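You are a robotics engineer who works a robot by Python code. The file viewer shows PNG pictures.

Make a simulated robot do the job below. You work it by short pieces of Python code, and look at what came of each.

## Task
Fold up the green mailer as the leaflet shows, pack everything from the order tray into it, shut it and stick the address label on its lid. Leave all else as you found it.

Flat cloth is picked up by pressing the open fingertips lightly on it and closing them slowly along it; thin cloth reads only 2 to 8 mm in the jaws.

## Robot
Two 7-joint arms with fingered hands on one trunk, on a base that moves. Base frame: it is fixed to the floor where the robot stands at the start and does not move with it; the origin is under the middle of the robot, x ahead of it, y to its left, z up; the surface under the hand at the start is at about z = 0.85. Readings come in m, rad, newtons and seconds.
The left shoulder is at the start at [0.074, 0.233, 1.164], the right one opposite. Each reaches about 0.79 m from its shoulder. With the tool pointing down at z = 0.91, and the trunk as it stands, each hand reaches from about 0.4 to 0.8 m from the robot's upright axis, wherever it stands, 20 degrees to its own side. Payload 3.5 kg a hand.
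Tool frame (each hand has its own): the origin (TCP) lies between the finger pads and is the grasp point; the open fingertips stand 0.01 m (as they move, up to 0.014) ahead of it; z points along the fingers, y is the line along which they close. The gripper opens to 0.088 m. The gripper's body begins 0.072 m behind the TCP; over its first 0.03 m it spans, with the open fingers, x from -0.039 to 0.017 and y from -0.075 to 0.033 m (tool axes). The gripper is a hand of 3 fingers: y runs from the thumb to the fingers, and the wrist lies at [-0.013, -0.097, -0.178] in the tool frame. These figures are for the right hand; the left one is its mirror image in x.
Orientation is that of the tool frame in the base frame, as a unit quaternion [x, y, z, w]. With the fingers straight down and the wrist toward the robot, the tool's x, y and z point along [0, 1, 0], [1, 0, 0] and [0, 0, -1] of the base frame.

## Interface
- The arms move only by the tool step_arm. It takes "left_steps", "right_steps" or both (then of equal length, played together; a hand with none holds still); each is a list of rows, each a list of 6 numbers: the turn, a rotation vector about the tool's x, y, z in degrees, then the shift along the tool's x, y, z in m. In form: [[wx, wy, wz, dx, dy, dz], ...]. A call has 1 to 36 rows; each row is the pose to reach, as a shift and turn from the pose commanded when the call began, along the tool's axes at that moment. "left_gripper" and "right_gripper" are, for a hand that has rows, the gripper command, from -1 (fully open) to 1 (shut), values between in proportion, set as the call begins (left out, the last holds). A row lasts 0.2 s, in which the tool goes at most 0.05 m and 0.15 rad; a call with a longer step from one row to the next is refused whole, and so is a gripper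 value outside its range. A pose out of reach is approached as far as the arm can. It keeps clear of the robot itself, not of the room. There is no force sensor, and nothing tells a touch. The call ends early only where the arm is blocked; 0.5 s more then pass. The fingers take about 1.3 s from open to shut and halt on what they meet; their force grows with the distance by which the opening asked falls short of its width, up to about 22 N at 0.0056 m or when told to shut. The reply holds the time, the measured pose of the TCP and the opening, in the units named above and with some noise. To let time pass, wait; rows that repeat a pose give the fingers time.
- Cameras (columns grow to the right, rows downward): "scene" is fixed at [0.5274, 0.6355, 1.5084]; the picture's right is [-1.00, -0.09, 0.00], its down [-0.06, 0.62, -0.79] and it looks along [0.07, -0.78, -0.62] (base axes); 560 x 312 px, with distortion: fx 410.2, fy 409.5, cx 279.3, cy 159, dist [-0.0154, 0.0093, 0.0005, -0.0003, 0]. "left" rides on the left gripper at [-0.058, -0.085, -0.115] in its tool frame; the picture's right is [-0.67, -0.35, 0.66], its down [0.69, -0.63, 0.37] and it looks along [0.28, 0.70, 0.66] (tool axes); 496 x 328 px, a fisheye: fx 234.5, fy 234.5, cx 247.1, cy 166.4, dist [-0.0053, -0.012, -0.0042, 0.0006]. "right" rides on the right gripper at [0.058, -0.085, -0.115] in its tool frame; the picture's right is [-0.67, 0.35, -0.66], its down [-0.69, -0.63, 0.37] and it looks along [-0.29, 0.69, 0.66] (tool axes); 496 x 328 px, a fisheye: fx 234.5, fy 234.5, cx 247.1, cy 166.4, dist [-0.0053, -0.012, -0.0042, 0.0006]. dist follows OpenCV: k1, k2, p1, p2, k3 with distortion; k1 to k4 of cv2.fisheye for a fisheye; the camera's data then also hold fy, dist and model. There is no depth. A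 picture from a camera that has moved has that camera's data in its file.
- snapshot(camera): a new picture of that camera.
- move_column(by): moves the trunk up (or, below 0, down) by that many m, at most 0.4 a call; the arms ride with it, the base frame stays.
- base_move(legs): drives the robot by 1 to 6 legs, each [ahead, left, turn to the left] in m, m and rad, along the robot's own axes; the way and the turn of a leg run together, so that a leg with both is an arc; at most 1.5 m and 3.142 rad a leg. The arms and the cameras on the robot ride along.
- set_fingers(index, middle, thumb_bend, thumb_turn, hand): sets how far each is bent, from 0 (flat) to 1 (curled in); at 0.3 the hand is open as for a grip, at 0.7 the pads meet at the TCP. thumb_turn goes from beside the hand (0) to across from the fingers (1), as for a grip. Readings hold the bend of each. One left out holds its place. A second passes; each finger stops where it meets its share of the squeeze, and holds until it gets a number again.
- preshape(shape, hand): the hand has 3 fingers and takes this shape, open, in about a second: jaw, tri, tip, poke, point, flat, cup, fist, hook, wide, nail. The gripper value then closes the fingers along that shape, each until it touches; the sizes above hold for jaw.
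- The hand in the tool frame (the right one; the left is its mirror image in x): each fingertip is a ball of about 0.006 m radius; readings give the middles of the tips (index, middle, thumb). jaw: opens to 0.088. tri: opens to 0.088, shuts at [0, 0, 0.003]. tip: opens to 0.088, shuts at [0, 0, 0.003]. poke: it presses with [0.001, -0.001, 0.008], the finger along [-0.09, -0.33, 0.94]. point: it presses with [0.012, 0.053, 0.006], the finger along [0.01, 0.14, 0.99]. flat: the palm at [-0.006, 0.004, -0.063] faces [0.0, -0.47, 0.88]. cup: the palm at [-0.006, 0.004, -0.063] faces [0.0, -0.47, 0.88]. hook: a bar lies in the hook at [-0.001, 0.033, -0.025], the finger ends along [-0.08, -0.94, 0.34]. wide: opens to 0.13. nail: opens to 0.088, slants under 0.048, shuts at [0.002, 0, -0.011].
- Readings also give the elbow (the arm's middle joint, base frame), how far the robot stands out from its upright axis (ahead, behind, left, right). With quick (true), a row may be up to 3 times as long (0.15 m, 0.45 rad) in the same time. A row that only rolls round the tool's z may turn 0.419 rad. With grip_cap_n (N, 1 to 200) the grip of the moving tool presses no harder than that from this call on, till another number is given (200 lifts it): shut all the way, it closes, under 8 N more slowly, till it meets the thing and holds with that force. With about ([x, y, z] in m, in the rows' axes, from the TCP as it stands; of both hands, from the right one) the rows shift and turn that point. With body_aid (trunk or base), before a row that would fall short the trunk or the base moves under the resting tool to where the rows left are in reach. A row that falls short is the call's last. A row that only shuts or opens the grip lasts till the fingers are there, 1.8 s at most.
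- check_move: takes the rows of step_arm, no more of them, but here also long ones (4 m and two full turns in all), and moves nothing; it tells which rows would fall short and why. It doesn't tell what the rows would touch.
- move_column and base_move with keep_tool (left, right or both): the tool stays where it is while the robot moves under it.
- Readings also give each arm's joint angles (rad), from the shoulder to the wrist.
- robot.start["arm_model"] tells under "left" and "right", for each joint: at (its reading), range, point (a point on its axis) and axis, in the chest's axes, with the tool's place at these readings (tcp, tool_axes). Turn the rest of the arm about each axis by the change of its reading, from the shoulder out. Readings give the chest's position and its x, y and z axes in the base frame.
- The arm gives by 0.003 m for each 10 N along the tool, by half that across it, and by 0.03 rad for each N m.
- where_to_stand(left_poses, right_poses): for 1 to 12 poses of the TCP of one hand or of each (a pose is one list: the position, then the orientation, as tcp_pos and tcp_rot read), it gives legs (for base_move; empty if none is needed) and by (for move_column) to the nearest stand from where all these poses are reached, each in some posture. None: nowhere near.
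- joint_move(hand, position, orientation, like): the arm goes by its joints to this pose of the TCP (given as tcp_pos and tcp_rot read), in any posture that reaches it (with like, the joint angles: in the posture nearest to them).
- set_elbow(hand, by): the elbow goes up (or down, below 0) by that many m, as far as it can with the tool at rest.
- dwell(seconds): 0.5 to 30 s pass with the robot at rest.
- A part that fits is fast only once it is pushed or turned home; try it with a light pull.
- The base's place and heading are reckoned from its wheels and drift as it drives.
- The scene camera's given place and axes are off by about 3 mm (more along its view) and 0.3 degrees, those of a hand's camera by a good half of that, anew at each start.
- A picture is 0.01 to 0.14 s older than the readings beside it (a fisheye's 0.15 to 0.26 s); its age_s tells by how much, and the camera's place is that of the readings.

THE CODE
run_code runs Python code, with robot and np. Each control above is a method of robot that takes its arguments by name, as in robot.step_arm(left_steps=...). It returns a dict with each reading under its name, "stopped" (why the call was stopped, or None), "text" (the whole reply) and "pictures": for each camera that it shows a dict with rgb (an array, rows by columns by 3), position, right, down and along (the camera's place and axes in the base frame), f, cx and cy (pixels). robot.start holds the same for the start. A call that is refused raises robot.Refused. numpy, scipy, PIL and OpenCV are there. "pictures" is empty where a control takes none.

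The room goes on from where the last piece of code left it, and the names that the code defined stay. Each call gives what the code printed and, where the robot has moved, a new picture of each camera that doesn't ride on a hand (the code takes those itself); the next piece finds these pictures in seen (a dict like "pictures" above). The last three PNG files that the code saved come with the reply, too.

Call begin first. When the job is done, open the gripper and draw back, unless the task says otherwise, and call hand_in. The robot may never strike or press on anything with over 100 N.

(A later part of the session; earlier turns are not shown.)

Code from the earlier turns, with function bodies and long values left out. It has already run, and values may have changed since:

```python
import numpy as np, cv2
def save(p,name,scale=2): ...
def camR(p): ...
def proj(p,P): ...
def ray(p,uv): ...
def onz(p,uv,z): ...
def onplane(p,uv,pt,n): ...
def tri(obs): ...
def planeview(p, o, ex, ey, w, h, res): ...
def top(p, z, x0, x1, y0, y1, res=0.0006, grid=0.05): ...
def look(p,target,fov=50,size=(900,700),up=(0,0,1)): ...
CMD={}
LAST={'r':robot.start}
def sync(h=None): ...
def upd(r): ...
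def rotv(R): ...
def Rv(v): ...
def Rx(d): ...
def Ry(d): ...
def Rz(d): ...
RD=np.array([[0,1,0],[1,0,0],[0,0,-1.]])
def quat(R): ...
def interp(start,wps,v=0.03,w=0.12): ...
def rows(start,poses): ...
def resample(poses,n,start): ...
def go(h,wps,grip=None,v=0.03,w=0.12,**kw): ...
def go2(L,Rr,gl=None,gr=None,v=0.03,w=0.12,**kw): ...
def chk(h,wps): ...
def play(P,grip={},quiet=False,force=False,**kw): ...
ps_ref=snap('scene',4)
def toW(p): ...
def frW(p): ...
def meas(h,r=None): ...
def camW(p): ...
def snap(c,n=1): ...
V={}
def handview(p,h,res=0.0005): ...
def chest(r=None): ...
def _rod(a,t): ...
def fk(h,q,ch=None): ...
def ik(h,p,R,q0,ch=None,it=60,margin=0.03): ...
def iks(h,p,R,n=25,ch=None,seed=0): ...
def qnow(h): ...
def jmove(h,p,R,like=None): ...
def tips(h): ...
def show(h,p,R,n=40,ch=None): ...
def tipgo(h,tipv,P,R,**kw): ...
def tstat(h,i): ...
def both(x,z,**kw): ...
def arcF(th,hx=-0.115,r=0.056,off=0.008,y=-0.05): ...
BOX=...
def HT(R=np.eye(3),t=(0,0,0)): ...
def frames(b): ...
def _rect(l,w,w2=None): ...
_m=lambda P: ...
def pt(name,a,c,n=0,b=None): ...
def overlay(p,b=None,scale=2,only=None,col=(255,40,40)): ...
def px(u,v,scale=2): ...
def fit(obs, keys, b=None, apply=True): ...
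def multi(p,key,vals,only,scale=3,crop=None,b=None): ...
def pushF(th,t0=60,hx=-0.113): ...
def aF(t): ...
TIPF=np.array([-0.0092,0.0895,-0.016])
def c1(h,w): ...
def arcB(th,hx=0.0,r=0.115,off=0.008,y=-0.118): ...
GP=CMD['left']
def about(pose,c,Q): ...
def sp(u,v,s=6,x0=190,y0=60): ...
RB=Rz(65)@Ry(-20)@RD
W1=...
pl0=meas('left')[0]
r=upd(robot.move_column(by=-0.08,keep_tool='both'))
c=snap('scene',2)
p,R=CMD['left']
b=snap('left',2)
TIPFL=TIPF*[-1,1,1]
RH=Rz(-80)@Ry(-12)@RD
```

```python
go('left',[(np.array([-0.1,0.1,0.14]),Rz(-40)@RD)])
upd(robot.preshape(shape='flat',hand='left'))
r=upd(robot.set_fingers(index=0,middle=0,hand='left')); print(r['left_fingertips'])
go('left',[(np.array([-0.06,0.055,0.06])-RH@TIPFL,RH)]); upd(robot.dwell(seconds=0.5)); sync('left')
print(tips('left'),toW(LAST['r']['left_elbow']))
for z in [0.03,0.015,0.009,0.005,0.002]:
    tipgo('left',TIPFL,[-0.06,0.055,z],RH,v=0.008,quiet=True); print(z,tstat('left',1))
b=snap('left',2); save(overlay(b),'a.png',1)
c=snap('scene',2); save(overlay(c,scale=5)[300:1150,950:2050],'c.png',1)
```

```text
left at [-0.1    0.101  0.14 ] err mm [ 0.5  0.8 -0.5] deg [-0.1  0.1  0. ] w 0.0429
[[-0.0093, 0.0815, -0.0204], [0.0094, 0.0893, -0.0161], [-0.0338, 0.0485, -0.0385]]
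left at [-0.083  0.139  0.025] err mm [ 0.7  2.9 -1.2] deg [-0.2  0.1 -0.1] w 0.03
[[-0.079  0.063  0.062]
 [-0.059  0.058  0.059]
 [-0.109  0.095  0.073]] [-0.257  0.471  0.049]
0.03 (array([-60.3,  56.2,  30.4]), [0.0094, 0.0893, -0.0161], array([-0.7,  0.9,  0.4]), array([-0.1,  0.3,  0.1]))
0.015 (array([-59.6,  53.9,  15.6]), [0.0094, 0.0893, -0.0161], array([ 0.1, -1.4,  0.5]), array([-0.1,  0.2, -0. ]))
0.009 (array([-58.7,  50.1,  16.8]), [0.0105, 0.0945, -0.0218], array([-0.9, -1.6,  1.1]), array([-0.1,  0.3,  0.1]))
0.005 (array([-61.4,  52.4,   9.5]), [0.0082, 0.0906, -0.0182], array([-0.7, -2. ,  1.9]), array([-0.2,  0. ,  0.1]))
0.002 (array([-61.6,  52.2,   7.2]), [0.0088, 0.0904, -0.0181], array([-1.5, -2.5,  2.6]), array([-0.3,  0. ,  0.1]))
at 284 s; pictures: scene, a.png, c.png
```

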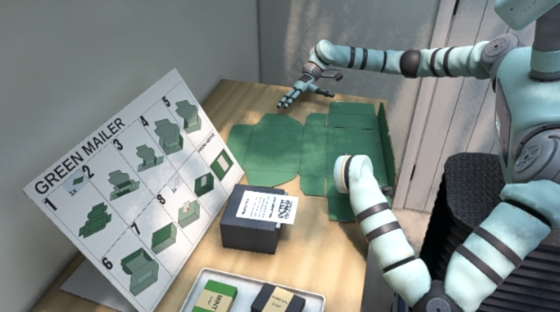

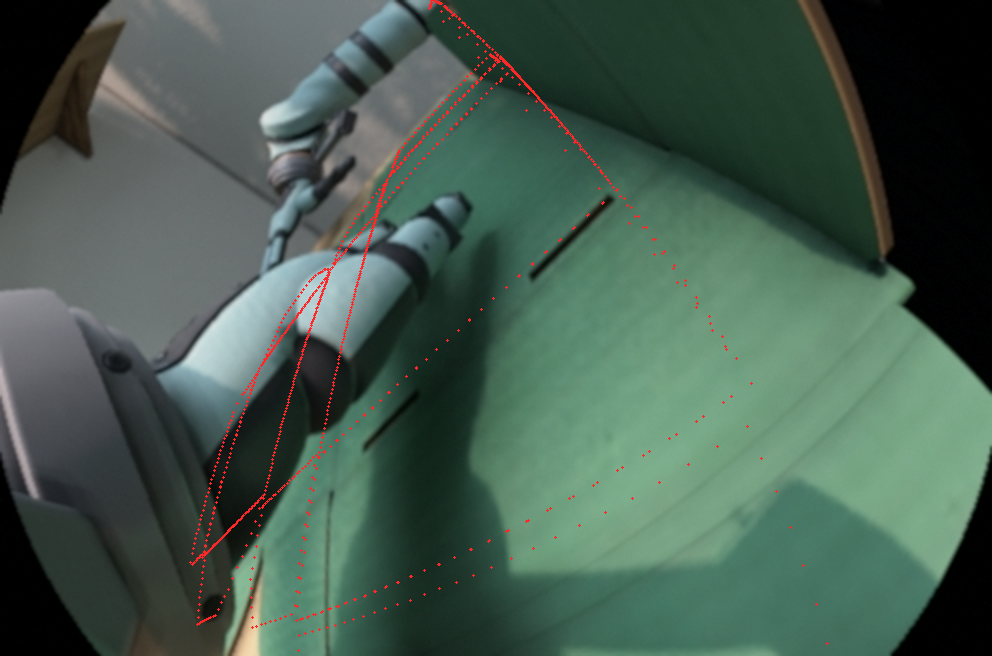

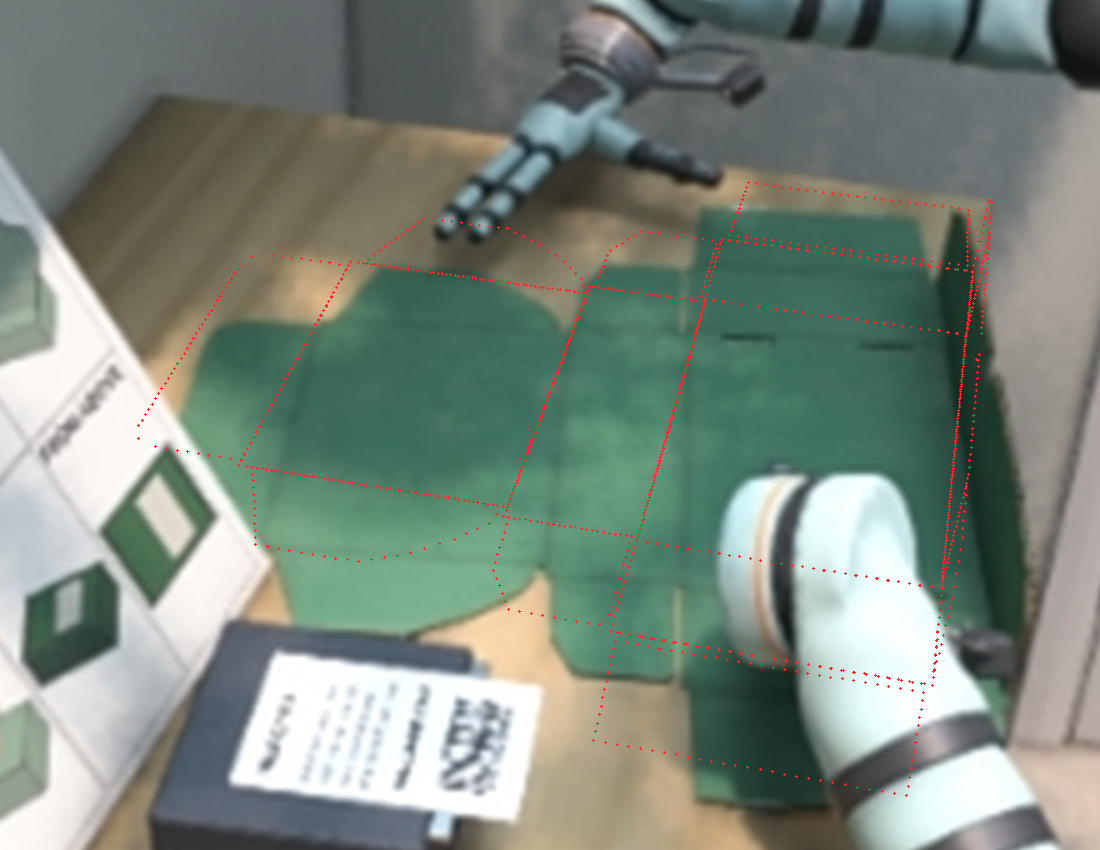

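```python
go('left',[(np.array([-0.06,0.06,0.12])-RH@TIPFL,RH),(np.array([-0.07,0.25,0.17]),Rz(-30)@RD)])
go('right',[(np.array([0.14,-0.14,0.12])-RB@TIPF,RB),(np.array([-0.05,-0.17,0.2]),Rz(30)@RD)])
upd(robot.preshape(shape='jaw',hand='right')); upd(robot.preshape(shape='nail',hand='left')); sync()
print(toW(LAST['r']['left_elbow']),toW(LAST['r']['right_elbow']),qnow('left'),qnow('right'))
a=snap('right',2); save(top(a,0.002,-0.22,0.38,-0.32,0.36,0.0006),'a.png',1)
c=snap('scene',2); save(top(c,0.002,-0.22,0.38,-0.32,0.36,0.0006),'b.png',1)
d=np.abs(c['rgb'].astype(int)-ps_ref['rgb']).sum(2).clip(0,255).astype(np.uint8); save(d,'c.png',2)
```

```text
left at [-0.073  0.248  0.17 ] err mm [-3.1 -2.1  0.1] deg [ 0.2 -0.  -0. ] w 0.0302
right at [-0.049 -0.17   0.198] err mm [ 0.7 -0.1 -1.6] deg [ 0.1 -0.3 -0.1] w 0.1392
[-0.276  0.541  0.236] [-0.284 -0.452  0.282] [ 1.213  1.424 -0.382  2.25   2.065 -1.717  1.147] [ 1.52   1.513 -0.707  2.121  2.105 -1.559  0.995]
at 296 s; pictures: scene, a.png, b.png, c.png
```

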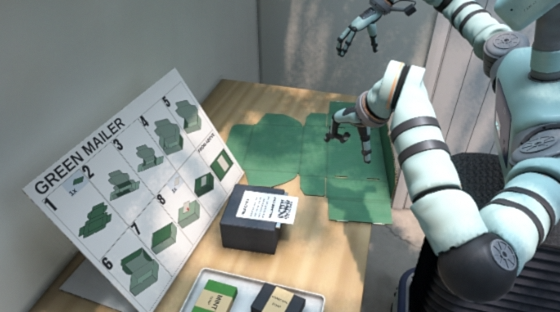

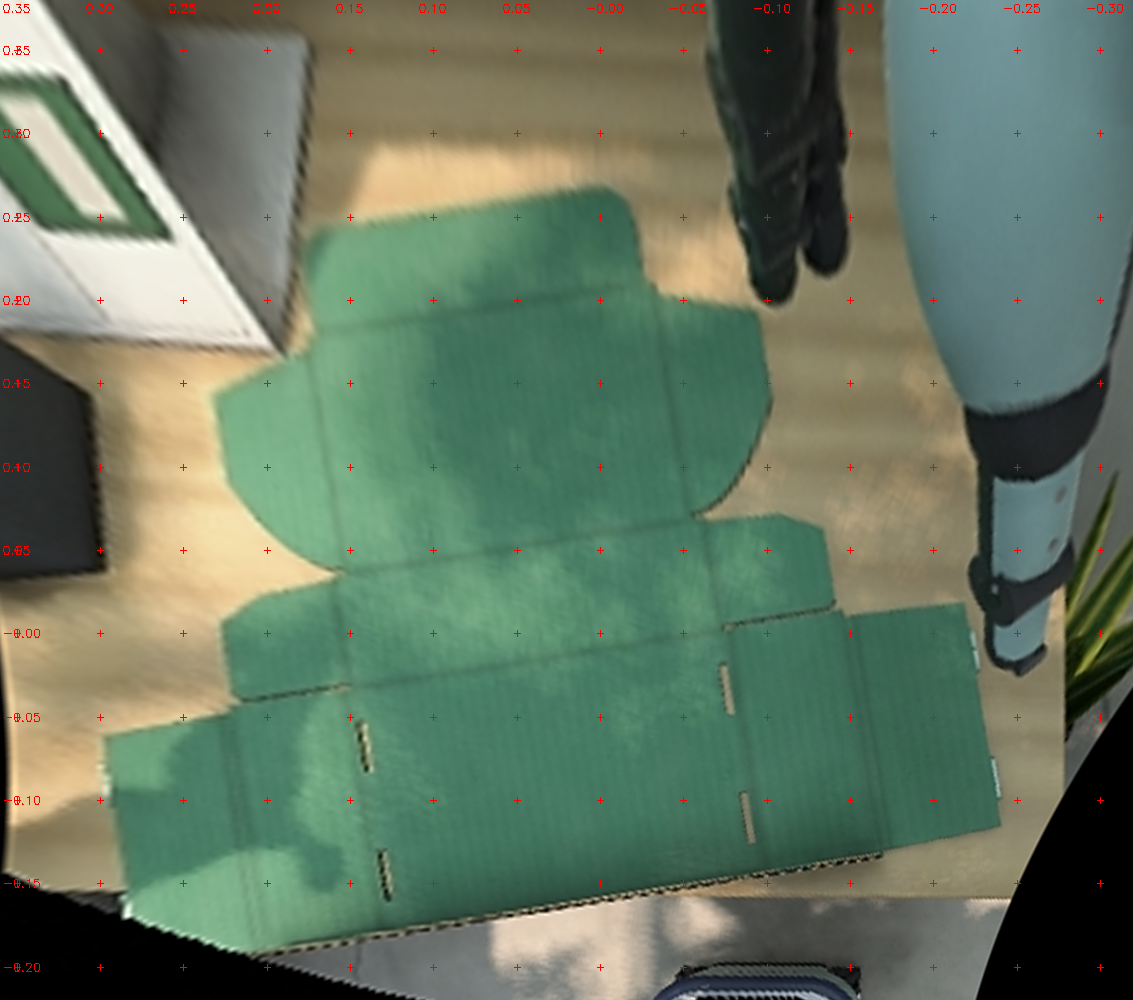

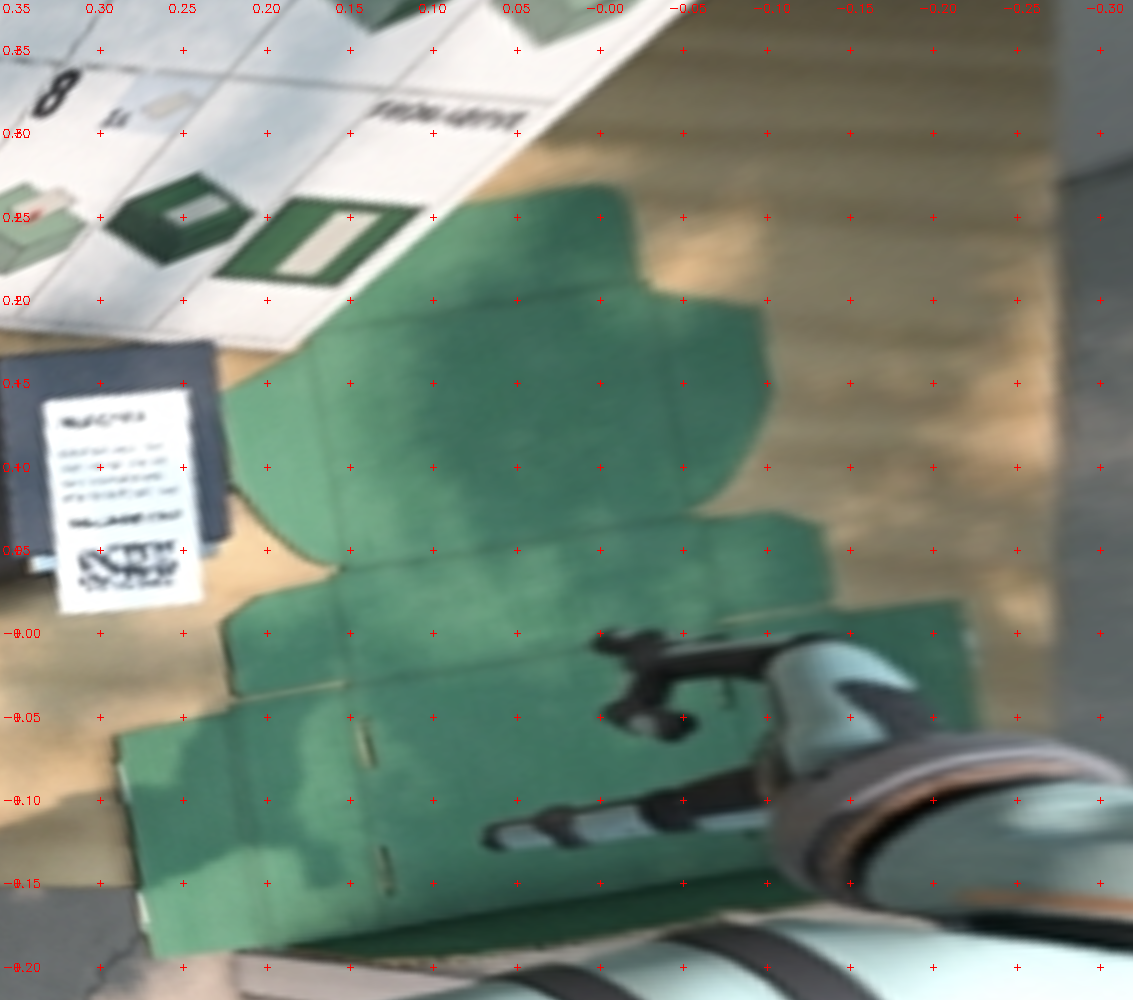

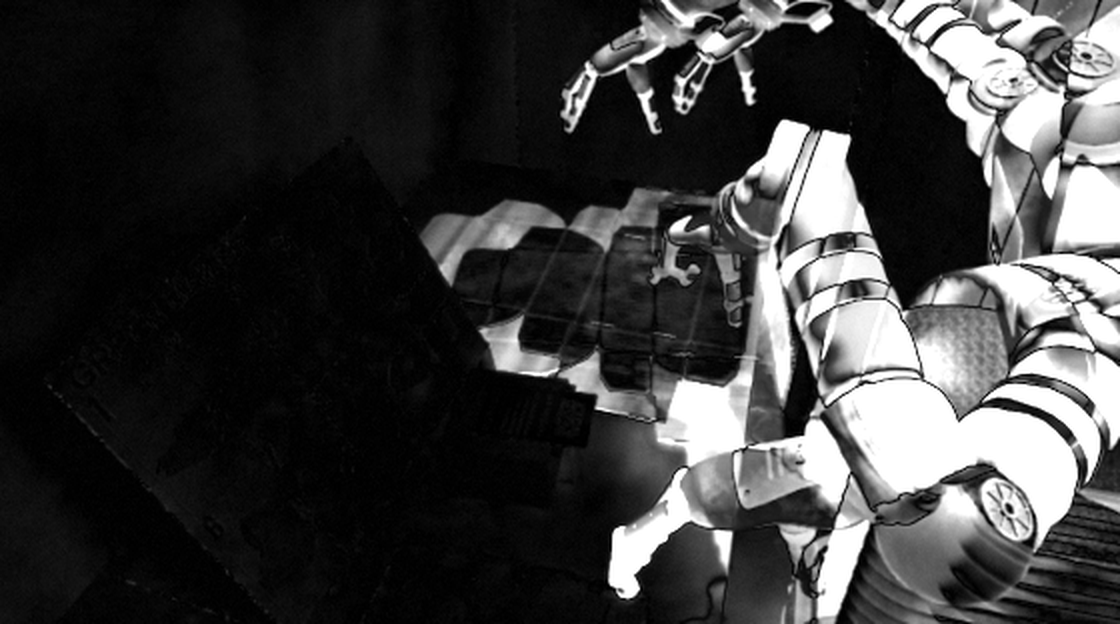

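```python
BOX.update(x=-0.089,y=0.0265,yaw=9.3,F=78)
RN=Rz(-80)@RD
print(pt('BL',0.07,-0.025))
go('left',(np.array([-0.008,0.21,0.06]),RN),grip=0.1)
for k in range(3): r=upd(robot.set_fingers(index=0.0,hand='left'))
sync('left'); THL=np.array(r['left_fingertips'][2]); print(r['left_fingertips'],toW(LAST['r']['left_elbow']))
tipgo('left',THL,[-0.012,0.238,0.015],RN); tipgo('left',THL,[-0.012,0.238,0.0055],RN,v=0.004); print(tstat('left',2))
tipgo('left',THL,[-0.006,0.165,0.0055],RN,v=0.006); print(tstat('left',2))
a=snap('right',2); save(top(a,0.002,-0.22,0.38,-0.32,0.36,0.0006),'a.png',1)
```

```text
[-0.019  0.224  0.001]
left at [-0.005  0.211  0.059] err mm [ 3.3  1.  -0.7] deg [0. 0. 0.] w 0.0398
[[-0.0089, 0.0786, -0.0201], [0.0088, -0.0034, -0.0389], [-0.0005, -0.0258, -0.0116]] [-0.216  0.472  0.118]
left at [-0.007  0.212  0.006] err mm [ 0.4 -0.9  2.9] deg [-0.1 -0.  -0.1] w 0.0942
left at [-0.007  0.214 -0.005] err mm [-0.5  1.3  1.2] deg [0. 0. 0.] w 0.0942
(array([-12.5, 239.3,   6.7]), [-0.0005, -0.0258, -0.0116], array([-0.5,  1.3,  1.2]), array([0., 0., 0.]))
left at [-0.004  0.138 -0.004] err mm [-2.6 -1.4  2.3] deg [0. 0. 0.] w 0.0934
(array([ -8.6, 163.6,   7.8]), [-0.0005, -0.0258, -0.0116], array([-2.6, -1.4,  2.3]), array([0., 0., 0.]))
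at 309 s; pictures: scene, a.png
```

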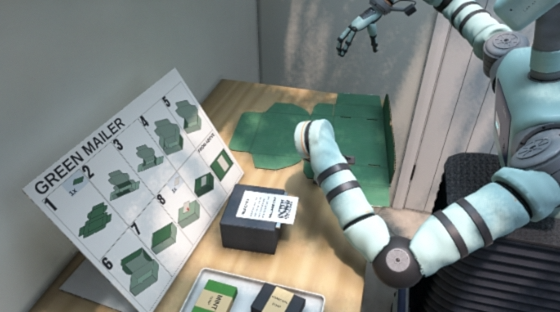

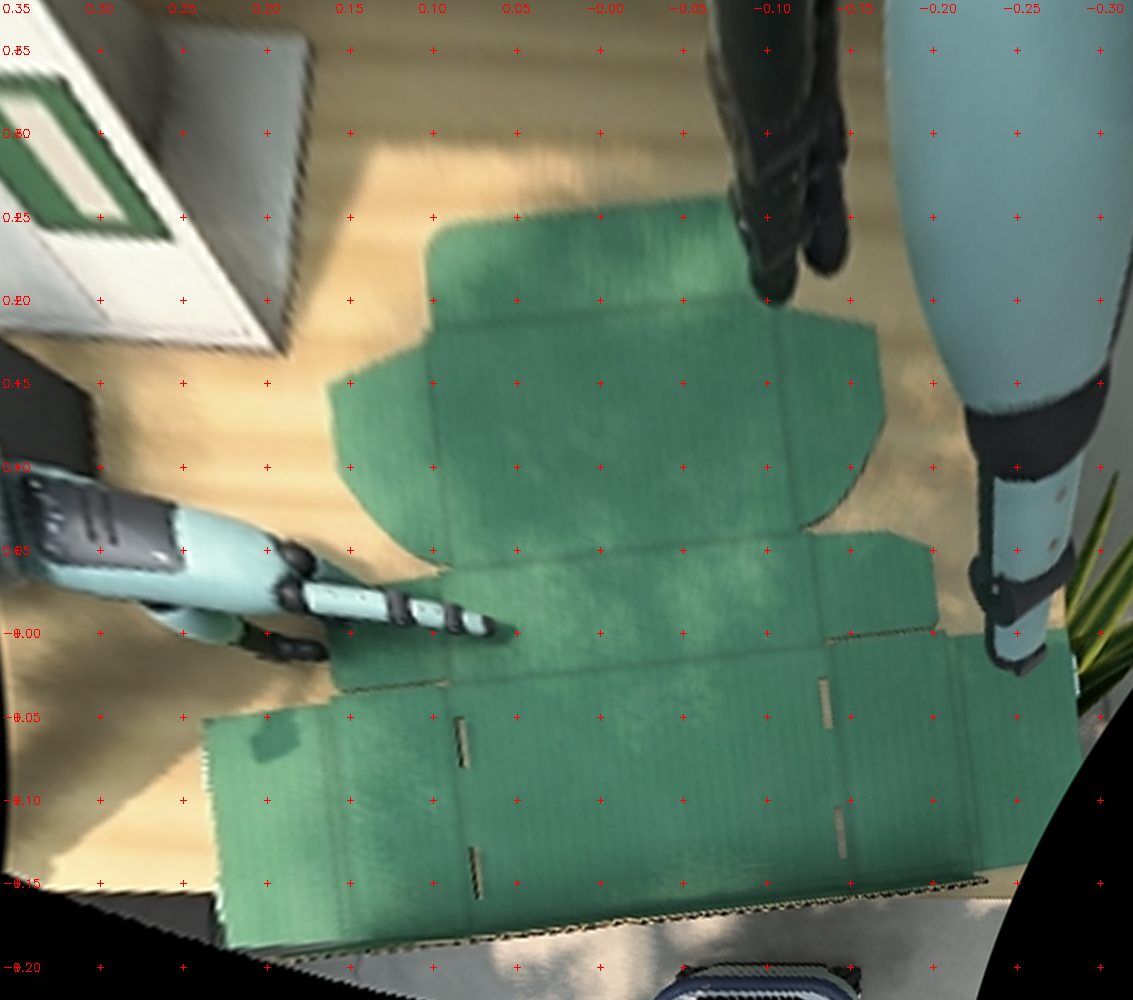

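```python
tipgo('left',THL,[0.008,0.052,0.0055],RN,v=0.006); print(tstat('left',2))
tipgo('left',THL,[0.008,0.058,0.06],RN,v=0.015)
go('right',(np.array([-0.05,-0.30,0.2]),Rz(30)@RD))
a=snap('right',2); save(top(a,0.002,-0.22,0.38,-0.45,0.23,0.0006),'a.png',1)
```

```text
left at [ 0.012  0.027 -0.004] err mm [-1.4  0.3  2.3] deg [0. 0. 0.] w 0.0935
(array([ 6.6, 52.3,  7.8]), [-0.0005, -0.0258, -0.0116], array([-1.4,  0.3,  2.3]), array([0., 0., 0.]))
left at [0.012 0.032 0.049] err mm [-1.2 -0.7  0.4] deg [0. 0. 0.] w 0.0934
right at [-0.05  -0.301  0.199] err mm [-0.2 -1.1 -1. ] deg [0.3 0.4 0. ] w 0.088
at 316 s; pictures: scene, a.png
```

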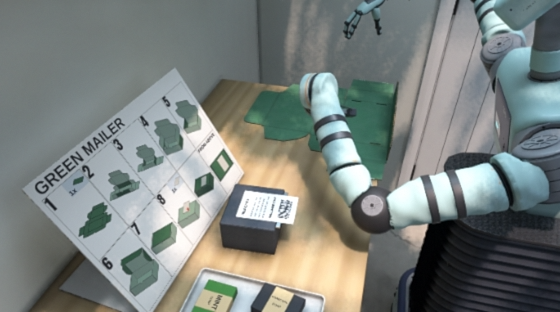

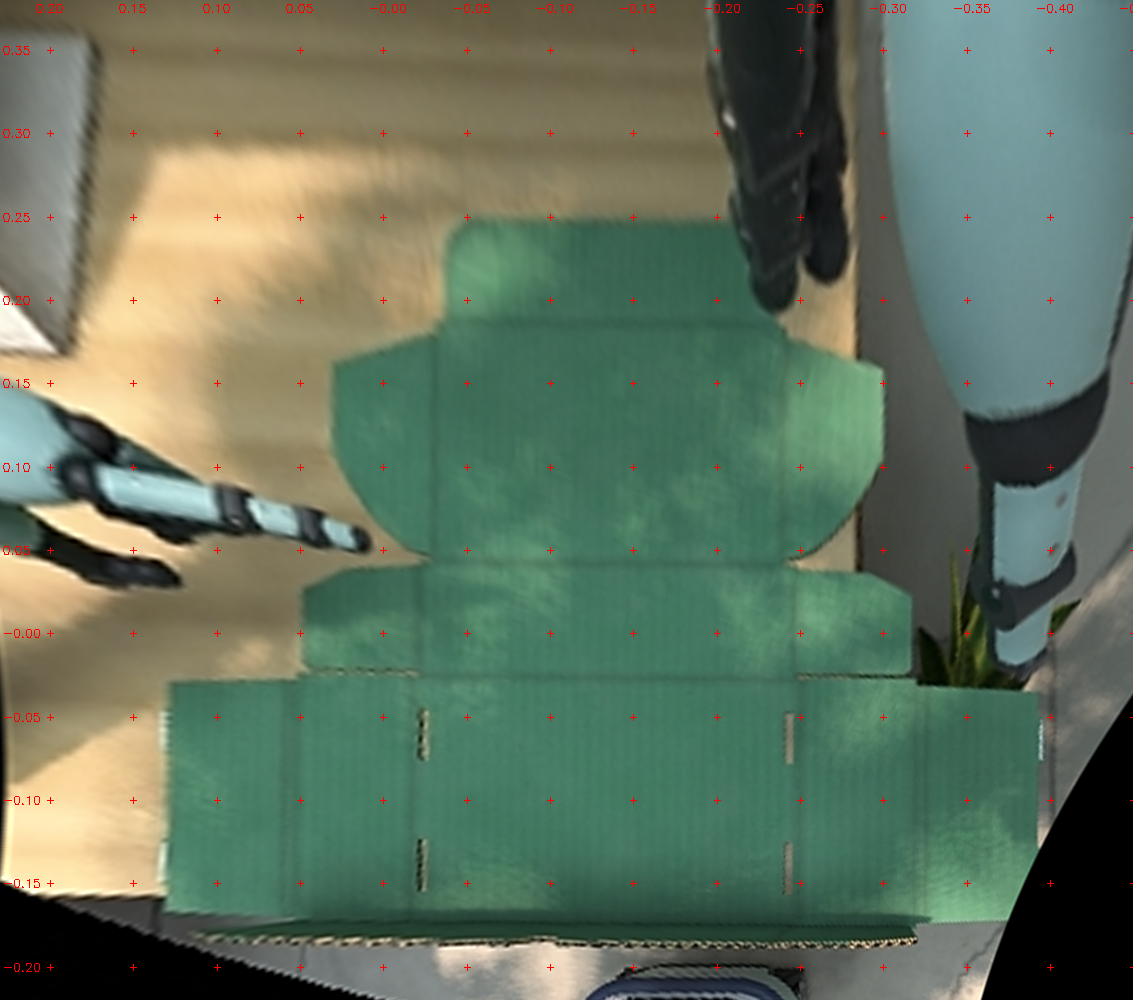

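```python
tipgo('left',THL,[0.005,0.062,0.015],RN,v=0.015,quiet=True); tipgo('left',THL,[0.003,0.062,0.0055],RN,v=0.005,quiet=True)
tipgo('left',THL,[0.005,0.028,0.0055],RN,v=0.006); print(tstat('left',2))
tipgo('left',THL,[0.0,0.035,0.09],RN,v=0.015)
a=snap('right',2); save(top(a,0.002,-0.22,0.38,-0.45,0.23,0.0006),'a.png',1); save(a,'b.png',2)
go('right',(np.array([-0.02,-0.42,0.12]),Rz(30)@RD))
a2=snap('right',2); save(a2,'c.png',2); print(toW(LAST['r']['right_elbow']))
```

```text
left at [ 0.01   0.001 -0.005] err mm [-0.  -1.5  1.5] deg [0.1 0.1 0. ] w 0.0936
(array([ 5. , 26.5,  7.1]), [-0.0005, -0.0258, -0.0116], array([-0. , -1.5,  1.5]), array([0.1, 0.1, 0. ]))
left at [0.004 0.007 0.079] err mm [-0.5 -2.7  0.5] deg [-0.1  0.1  0. ] w 0.0936
right at [-0.019 -0.422  0.12 ] err mm [ 0.9 -1.6  0.1] deg [-0.   0.5  0.2] w 0.088
[-0.386 -0.48   0.302]
at 323 s; pictures: scene, a.png, b.png, c.png
```

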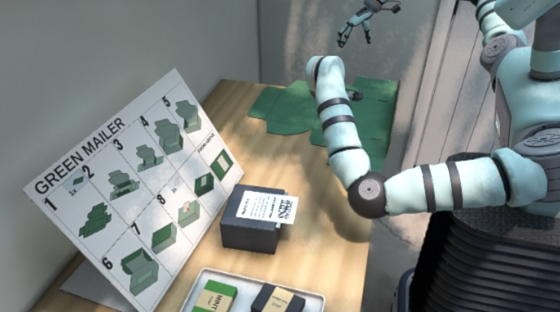

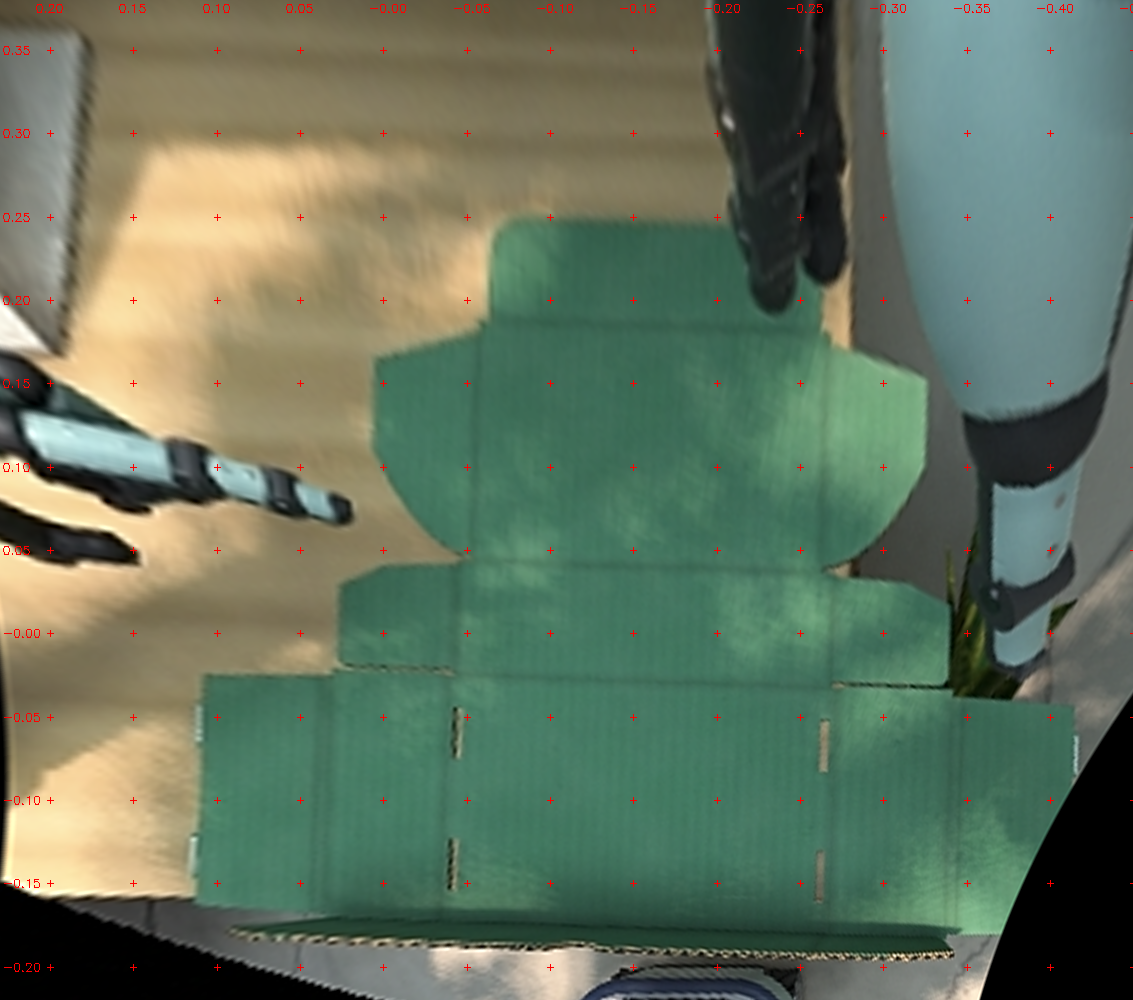

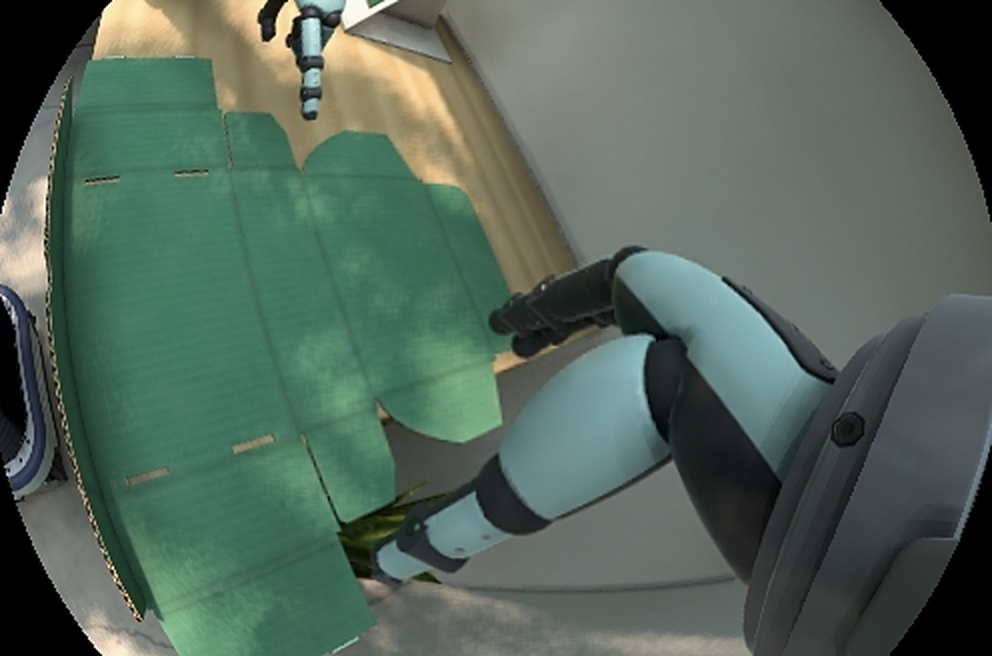

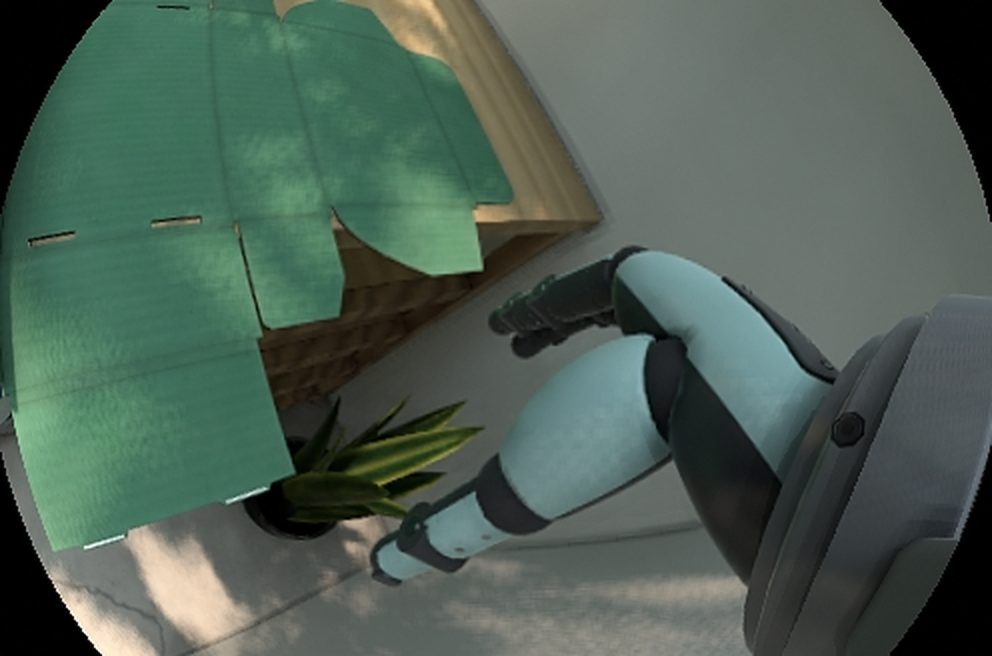

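```python
print(tri([(V['b'],px(499,456)),(a2,px(485,427))]),tri([(V['b'],px(473,446)),(a2,px(466,401))]))
BOX.update(x=-0.104,y=-0.153,yaw=-1.5,F=78)
upd(robot.preshape(shape='flat',hand='left')); upd(robot.preshape(shape='flat',hand='right'))
r=upd(robot.set_fingers(index=0,middle=0,hand='left')); r=upd(robot.set_fingers(index=0,middle=0,hand='right')); print(r['left_fingertips'],r['right_fingertips'])
sync()
RH=Rz(-86)@Ry(-10)@RD
go('left',[(np.array([-0.105,-0.08,0.11])-RH@TIPFL,RH),(np.array([-0.105,-0.085,0.05])-RH@TIPFL,RH)]); upd(robot.dwell(seconds=0.5)); sync('left')
print(tips('left'),toW(LAST['r']['left_elbow']))
for z in [0.012,0.004,0.0]:
    tipgo('left',TIPFL,[-0.105,-0.085,z],RH,v=0.008,quiet=True); print(z,tstat('left',1),toW(LAST['r']['left_elbow']))
RB=Rz(68)@Ry(-30)@RD
def pB(t,r=0.155,y=-0.30): return (arcB(t,-0.031,r,y=y)-RB@TIPF,RB)
W1=[(np.array([0.10,-0.37,0.1])-RB@TIPF,RB),(np.array([0.11,-0.355,-0.022])-RB@TIPF,RB),(np.array([0.125,-0.30,-0.022])-RB@TIPF,RB)]
print(c1('right',W1+[pB(t) for t in range(0,151,15)]))
b=snap('left',2); save(overlay(b),'a.png',1)
```

```text
(array([ 0.372, -0.465, -0.357]), [0.0334, 0.0334]) (array([ 0.313, -0.41 , -0.314]), [0.0384, 0.0384])
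[[-0.0097, 0.0815, -0.0204], [0.0083, 0.0892, -0.0165], [-0.0342, 0.0469, -0.0405]] [[0.0105, 0.0815, -0.022], [-0.0094, 0.0897, -0.0157], [0.0342, 0.0466, -0.0395]]
left at [-0.123  0.005  0.018] err mm [-2.4  5.1 -0.2] deg [ 0.  -0.3 -0.1] w 0.0304
[[-0.127 -0.073  0.052]
 [-0.108 -0.08   0.05 ]
 [-0.154 -0.037  0.066]] [-0.201  0.366  0.031]
0.012 (array([-105.1,  -89.7,   13.7]), [0.0083, 0.0892, -0.0165], array([ 1.2, -4.9,  1.3]), array([ 0. , -0.2, -0.2])) [-0.221  0.357  0.006]
0.004 (array([-104.1,  -88.8,    7.7]), [0.0093, 0.0901, -0.0172], array([ 1. , -3.6,  1.9]), array([-0.3, -0.1, -0.1])) [-0.222  0.357  0.001]
0.0 (array([-105.4,  -89.3,    8.3]), [0.0093, 0.0903, -0.0193], array([-0.4, -4.4,  4.2]), array([-0.4, -0.3,  0.1])) [-0.227  0.358  0.001]
right hand would fall short: row 1, 2, 3, 4 (row 1: joint 5 at its end (1 is at the shoulder); short by 0.005 m and 0.035 rad; another posture of the arm reaches the last pose; with body_aid the robot looks for a place from which the rows are in reach)
at 332 s; pictures: scene, a.png
```

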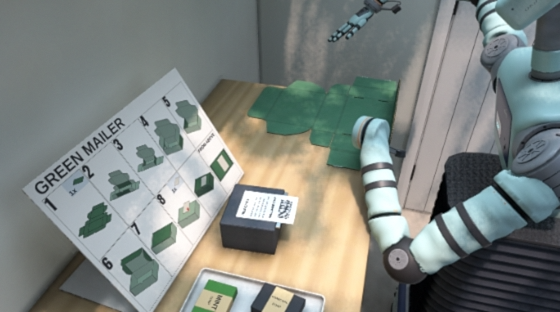

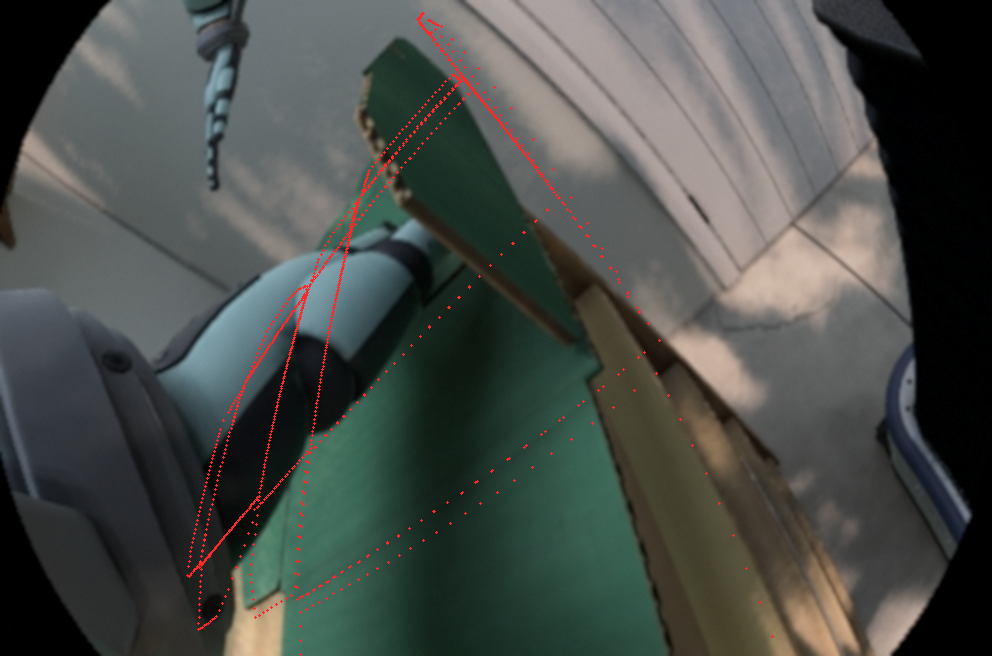

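```python
print(qnow('left'))
r=upd(robot.set_elbow(hand='left',by=0.1)); print(r['text'].split('time:')[0],toW(r['left_elbow']),qnow('left'),tstat('left',1))
for yaw in [55,62,68]:
  for pit in [15,22,30]:
    RB=Rz(yaw)@Ry(-pit)@RD
    W1=[(np.array([0.10,-0.37,0.1])-RB@TIPF,RB),(np.array([0.11,-0.355,-0.022])-RB@TIPF,RB),(np.array([0.125,-0.30,-0.022])-RB@TIPF,RB)]
    print(yaw,pit,c1('right',W1+[pB(t) for t in range(0,151,15)])[:150])
print(qnow('right'))
```

```text
[ 0.895  0.454 -0.648  2.037  1.546 -1.55   0.206]
 [-0.175  0.405  0.102] [ 1.215  0.747 -1.045  2.054  1.515 -1.026  0.227] (array([-105.3,  -90. ,    7.4]), [0.0092, 0.0905, -0.0179], array([-0.1, -4.7,  4.3]), array([-0.7, -0.3, -0.1]))
55 15 every row is in reach
55 22 every row is in reach
55 30 every row is in reach
62 15 every row is in reach
62 22 every row is in reach
62 30 right hand would fall short: row 2 (row 2: the arm is stretched; short by 0.029 m and 0.0 rad; another posture of the arm reaches the last pose; with 
68 15 right hand would fall short: row 2 (row 2: the arm is stretched; short by 0.038 m and 0.0 rad; another posture of the arm reaches the last pose; with 
68 22 right hand would fall short: row 2, 3 (row 2: joint 5 at its end (1 is at the shoulder); short by 0.113 m and 0.0 rad; another posture of the arm reac
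68 30 right hand would fall short: row 1, 2, 3, 4 (row 1: joint 5 at its end (1 is at the shoulder); short by 0.005 m and 0.035 rad; another posture of the 
[ 1.004  1.887 -0.764  1.62   2.487 -1.133 -0.218]
at 333 s; pictures: scene
```

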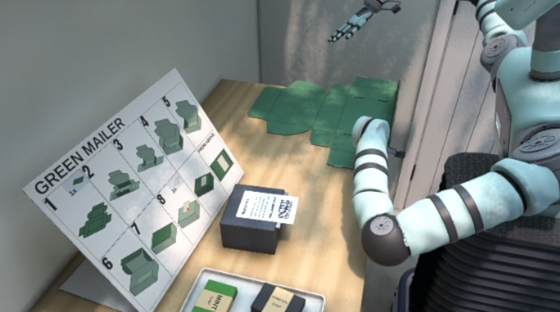

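```python
RB=Rz(61)@Ry(-22)@RD
W1=[(np.array([0.11,-0.37,0.1])-RB@TIPF,RB),(np.array([0.125,-0.35,0.03])-RB@TIPF,RB)]
go('right',W1); upd(robot.dwell(seconds=0.5)); sync('right'); print(toW(LAST['r']['right_elbow']))
go('right',[(np.array([0.128,-0.348,-0.024])-RB@TIPF,RB),(np.array([0.135,-0.303,-0.024])-RB@TIPF,RB)],v=0.012)
print(tips('right'),toW(LAST['r']['right_elbow']))
save(snap('right'),'a.png',2)
go('right',[pB(0,0.166,-0.303),pB(8,0.166,-0.30),pB(15,0.164,-0.285),pB(22,0.162,-0.272),pB(30,0.16,-0.266),pB(40,0.158,-0.266)],v=0.008)
BOX['B']=40
save(overlay(snap('right')),'b.png',1)
c=snap('scene',2); save(overlay(c,scale=5)[150:1000,1100:2200],'c.png',1)
```

```text
right at [ 0.08  -0.414 -0.017] err mm [ 0.  -0.8  1.3] deg [ 0.3 -0.1  0. ] w 0.0312
[-0.237 -0.419  0.135]
STOPPED stopped in row 9 (right hand): the arm was blocked; the commanded pose is now the measured one
time: 339.6
left_tcp_pos: [0.3697, -0.2742, 0.8295]
left_tcp_rot: [0.992, -0.056, -0.002, 0.113]
left_grip_width: 0.0284
left_shape: fingers
left_bend: [0.02, 0.0, 0.7, 0.0]
left_fingertips: [[-0.006, 0.0787, -0.0197], [0.0108, 0.0934, -0.0221], [-0.0302, 0.0493, -0.0403]]
left_joint angles: [1.201, 0.754, -1.028, 2.061, 1.527, -0.998, 0.185]
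left_elbow: [0.3814, 0.1413, 0.9486]
right_tcp_pos: [0.5126, -0.6827, 0.7925]
right_tcp_rot: [0.325, 0.927, 0.177, 0.067]
right_grip_width: 0.0312
right_shape: fingers
right_bend: [0.0, 0.0, 0.32, 0.0]
right_fingertips: [[0.0105, 0.0815, -0.022], [-0.0094
[[ 0.111 -0.319 -0.007]
 [ 0.133 -0.32  -0.01 ]
 [ 0.071 -0.342 -0.004]] [-0.202 -0.348  0.084]
right at [ 0.051 -0.331  0.046] err mm [ 0.9 -1.8 -2. ] deg [0.2 0.1 0.3] w 0.0304
at 344 s; pictures: scene, a.png, b.png, c.png
```

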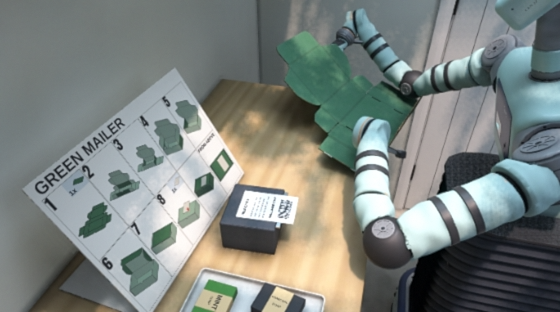

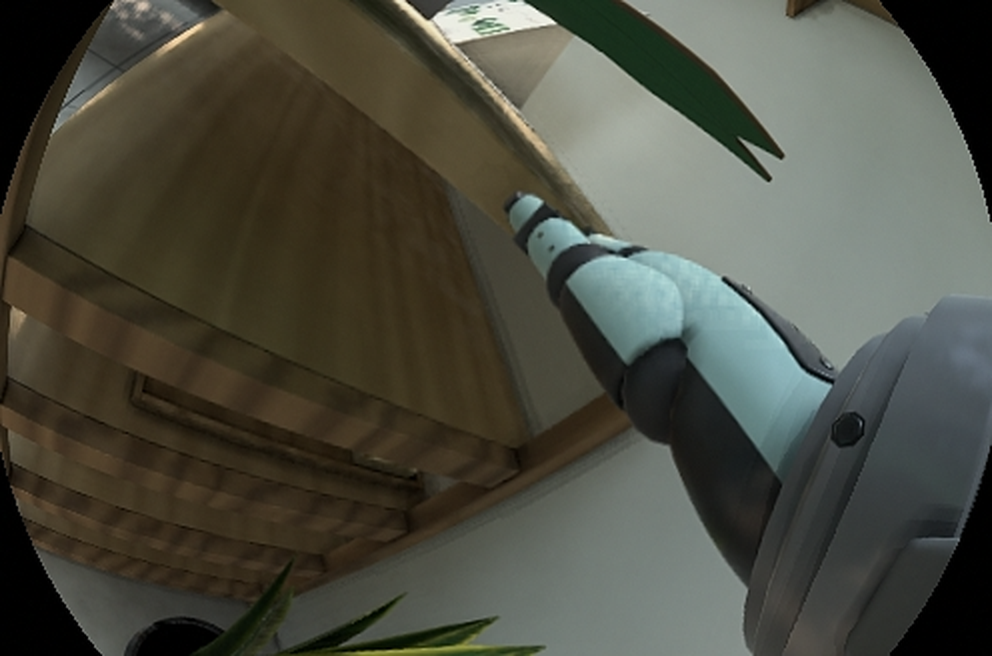

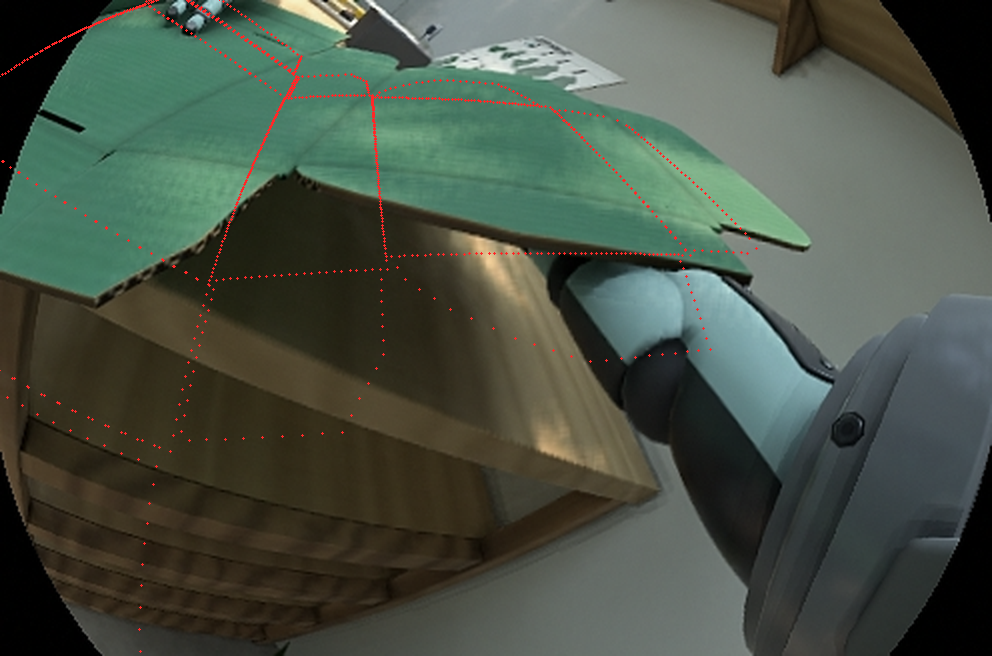

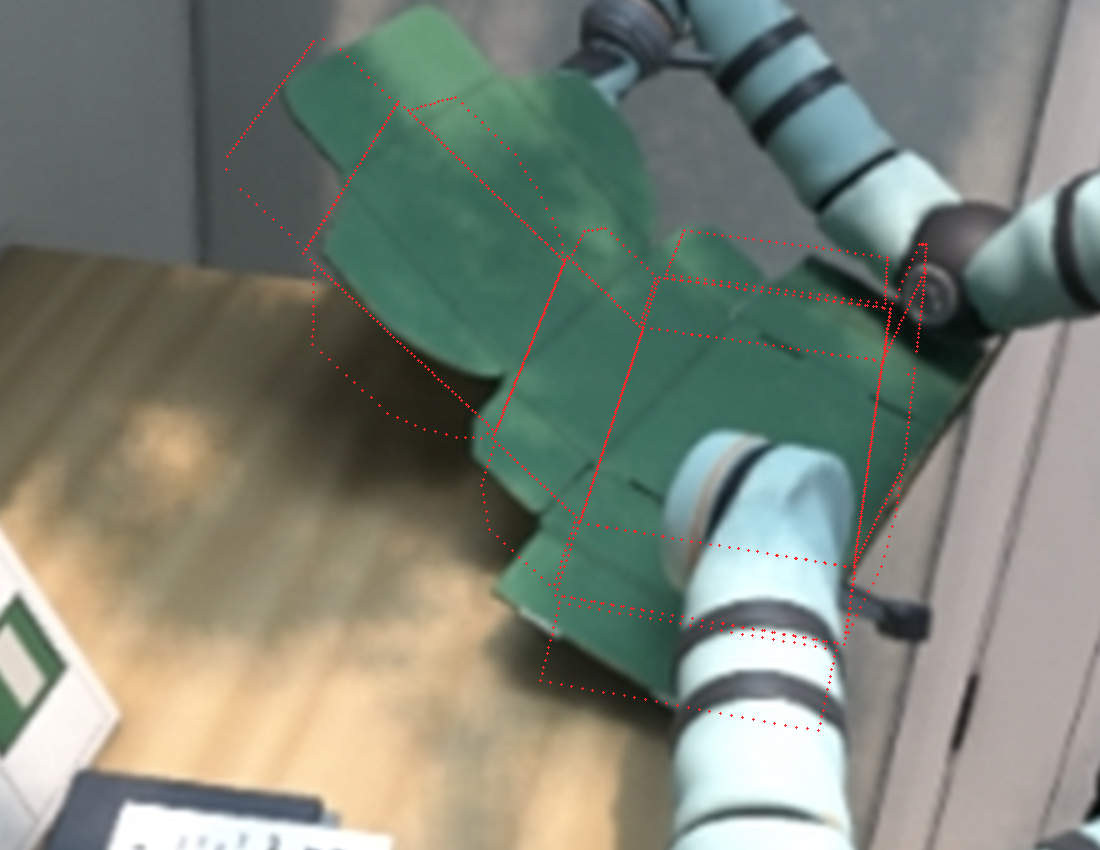

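```python
_play2=play
def play(P,grip={},quiet=False,**kw):
    r=_play2(P,grip,quiet,**kw)
    if r['stopped']: raise RuntimeError('stopped')
    if not quiet: print('   elbows',toW(r['left_elbow']),toW(r['right_elbow']))
    return r
r=LAST['r']; print(toW(r['right_elbow']),qnow('right'),toW(r['left_elbow']),tstat('left',1),r['robot x, y, heading'])
print(fk('right',qnow('right'))[2])
save(snap('left',2),'a.png',2)
c=snap('scene',3); save(c['rgb'][0:200,250:500],'b.png',5)
```

```text
[-0.227 -0.338  0.041] [ 0.923  0.579  0.646  1.306  2.136 -2.464 -0.101] [-0.179  0.407  0.099] (array([-112.8,  -89.7,   20.1]), [0.0048, 0.0924, -0.02], array([-1.6, -4. , 11.3]), array([-2.8, -1.1, -0.8])) [-0.0284, -0.1621, -0.17]
[[-0.45  -0.13   0.208]
 [-0.434 -0.196  0.211]
 [-0.377 -0.235  0.153]
 [-0.229 -0.337  0.039]
 [-0.153 -0.387  0.068]
 [-0.017 -0.473  0.178]
 [ 0.005 -0.432  0.15 ]]
at 344 s; pictures: a.png, b.png
```

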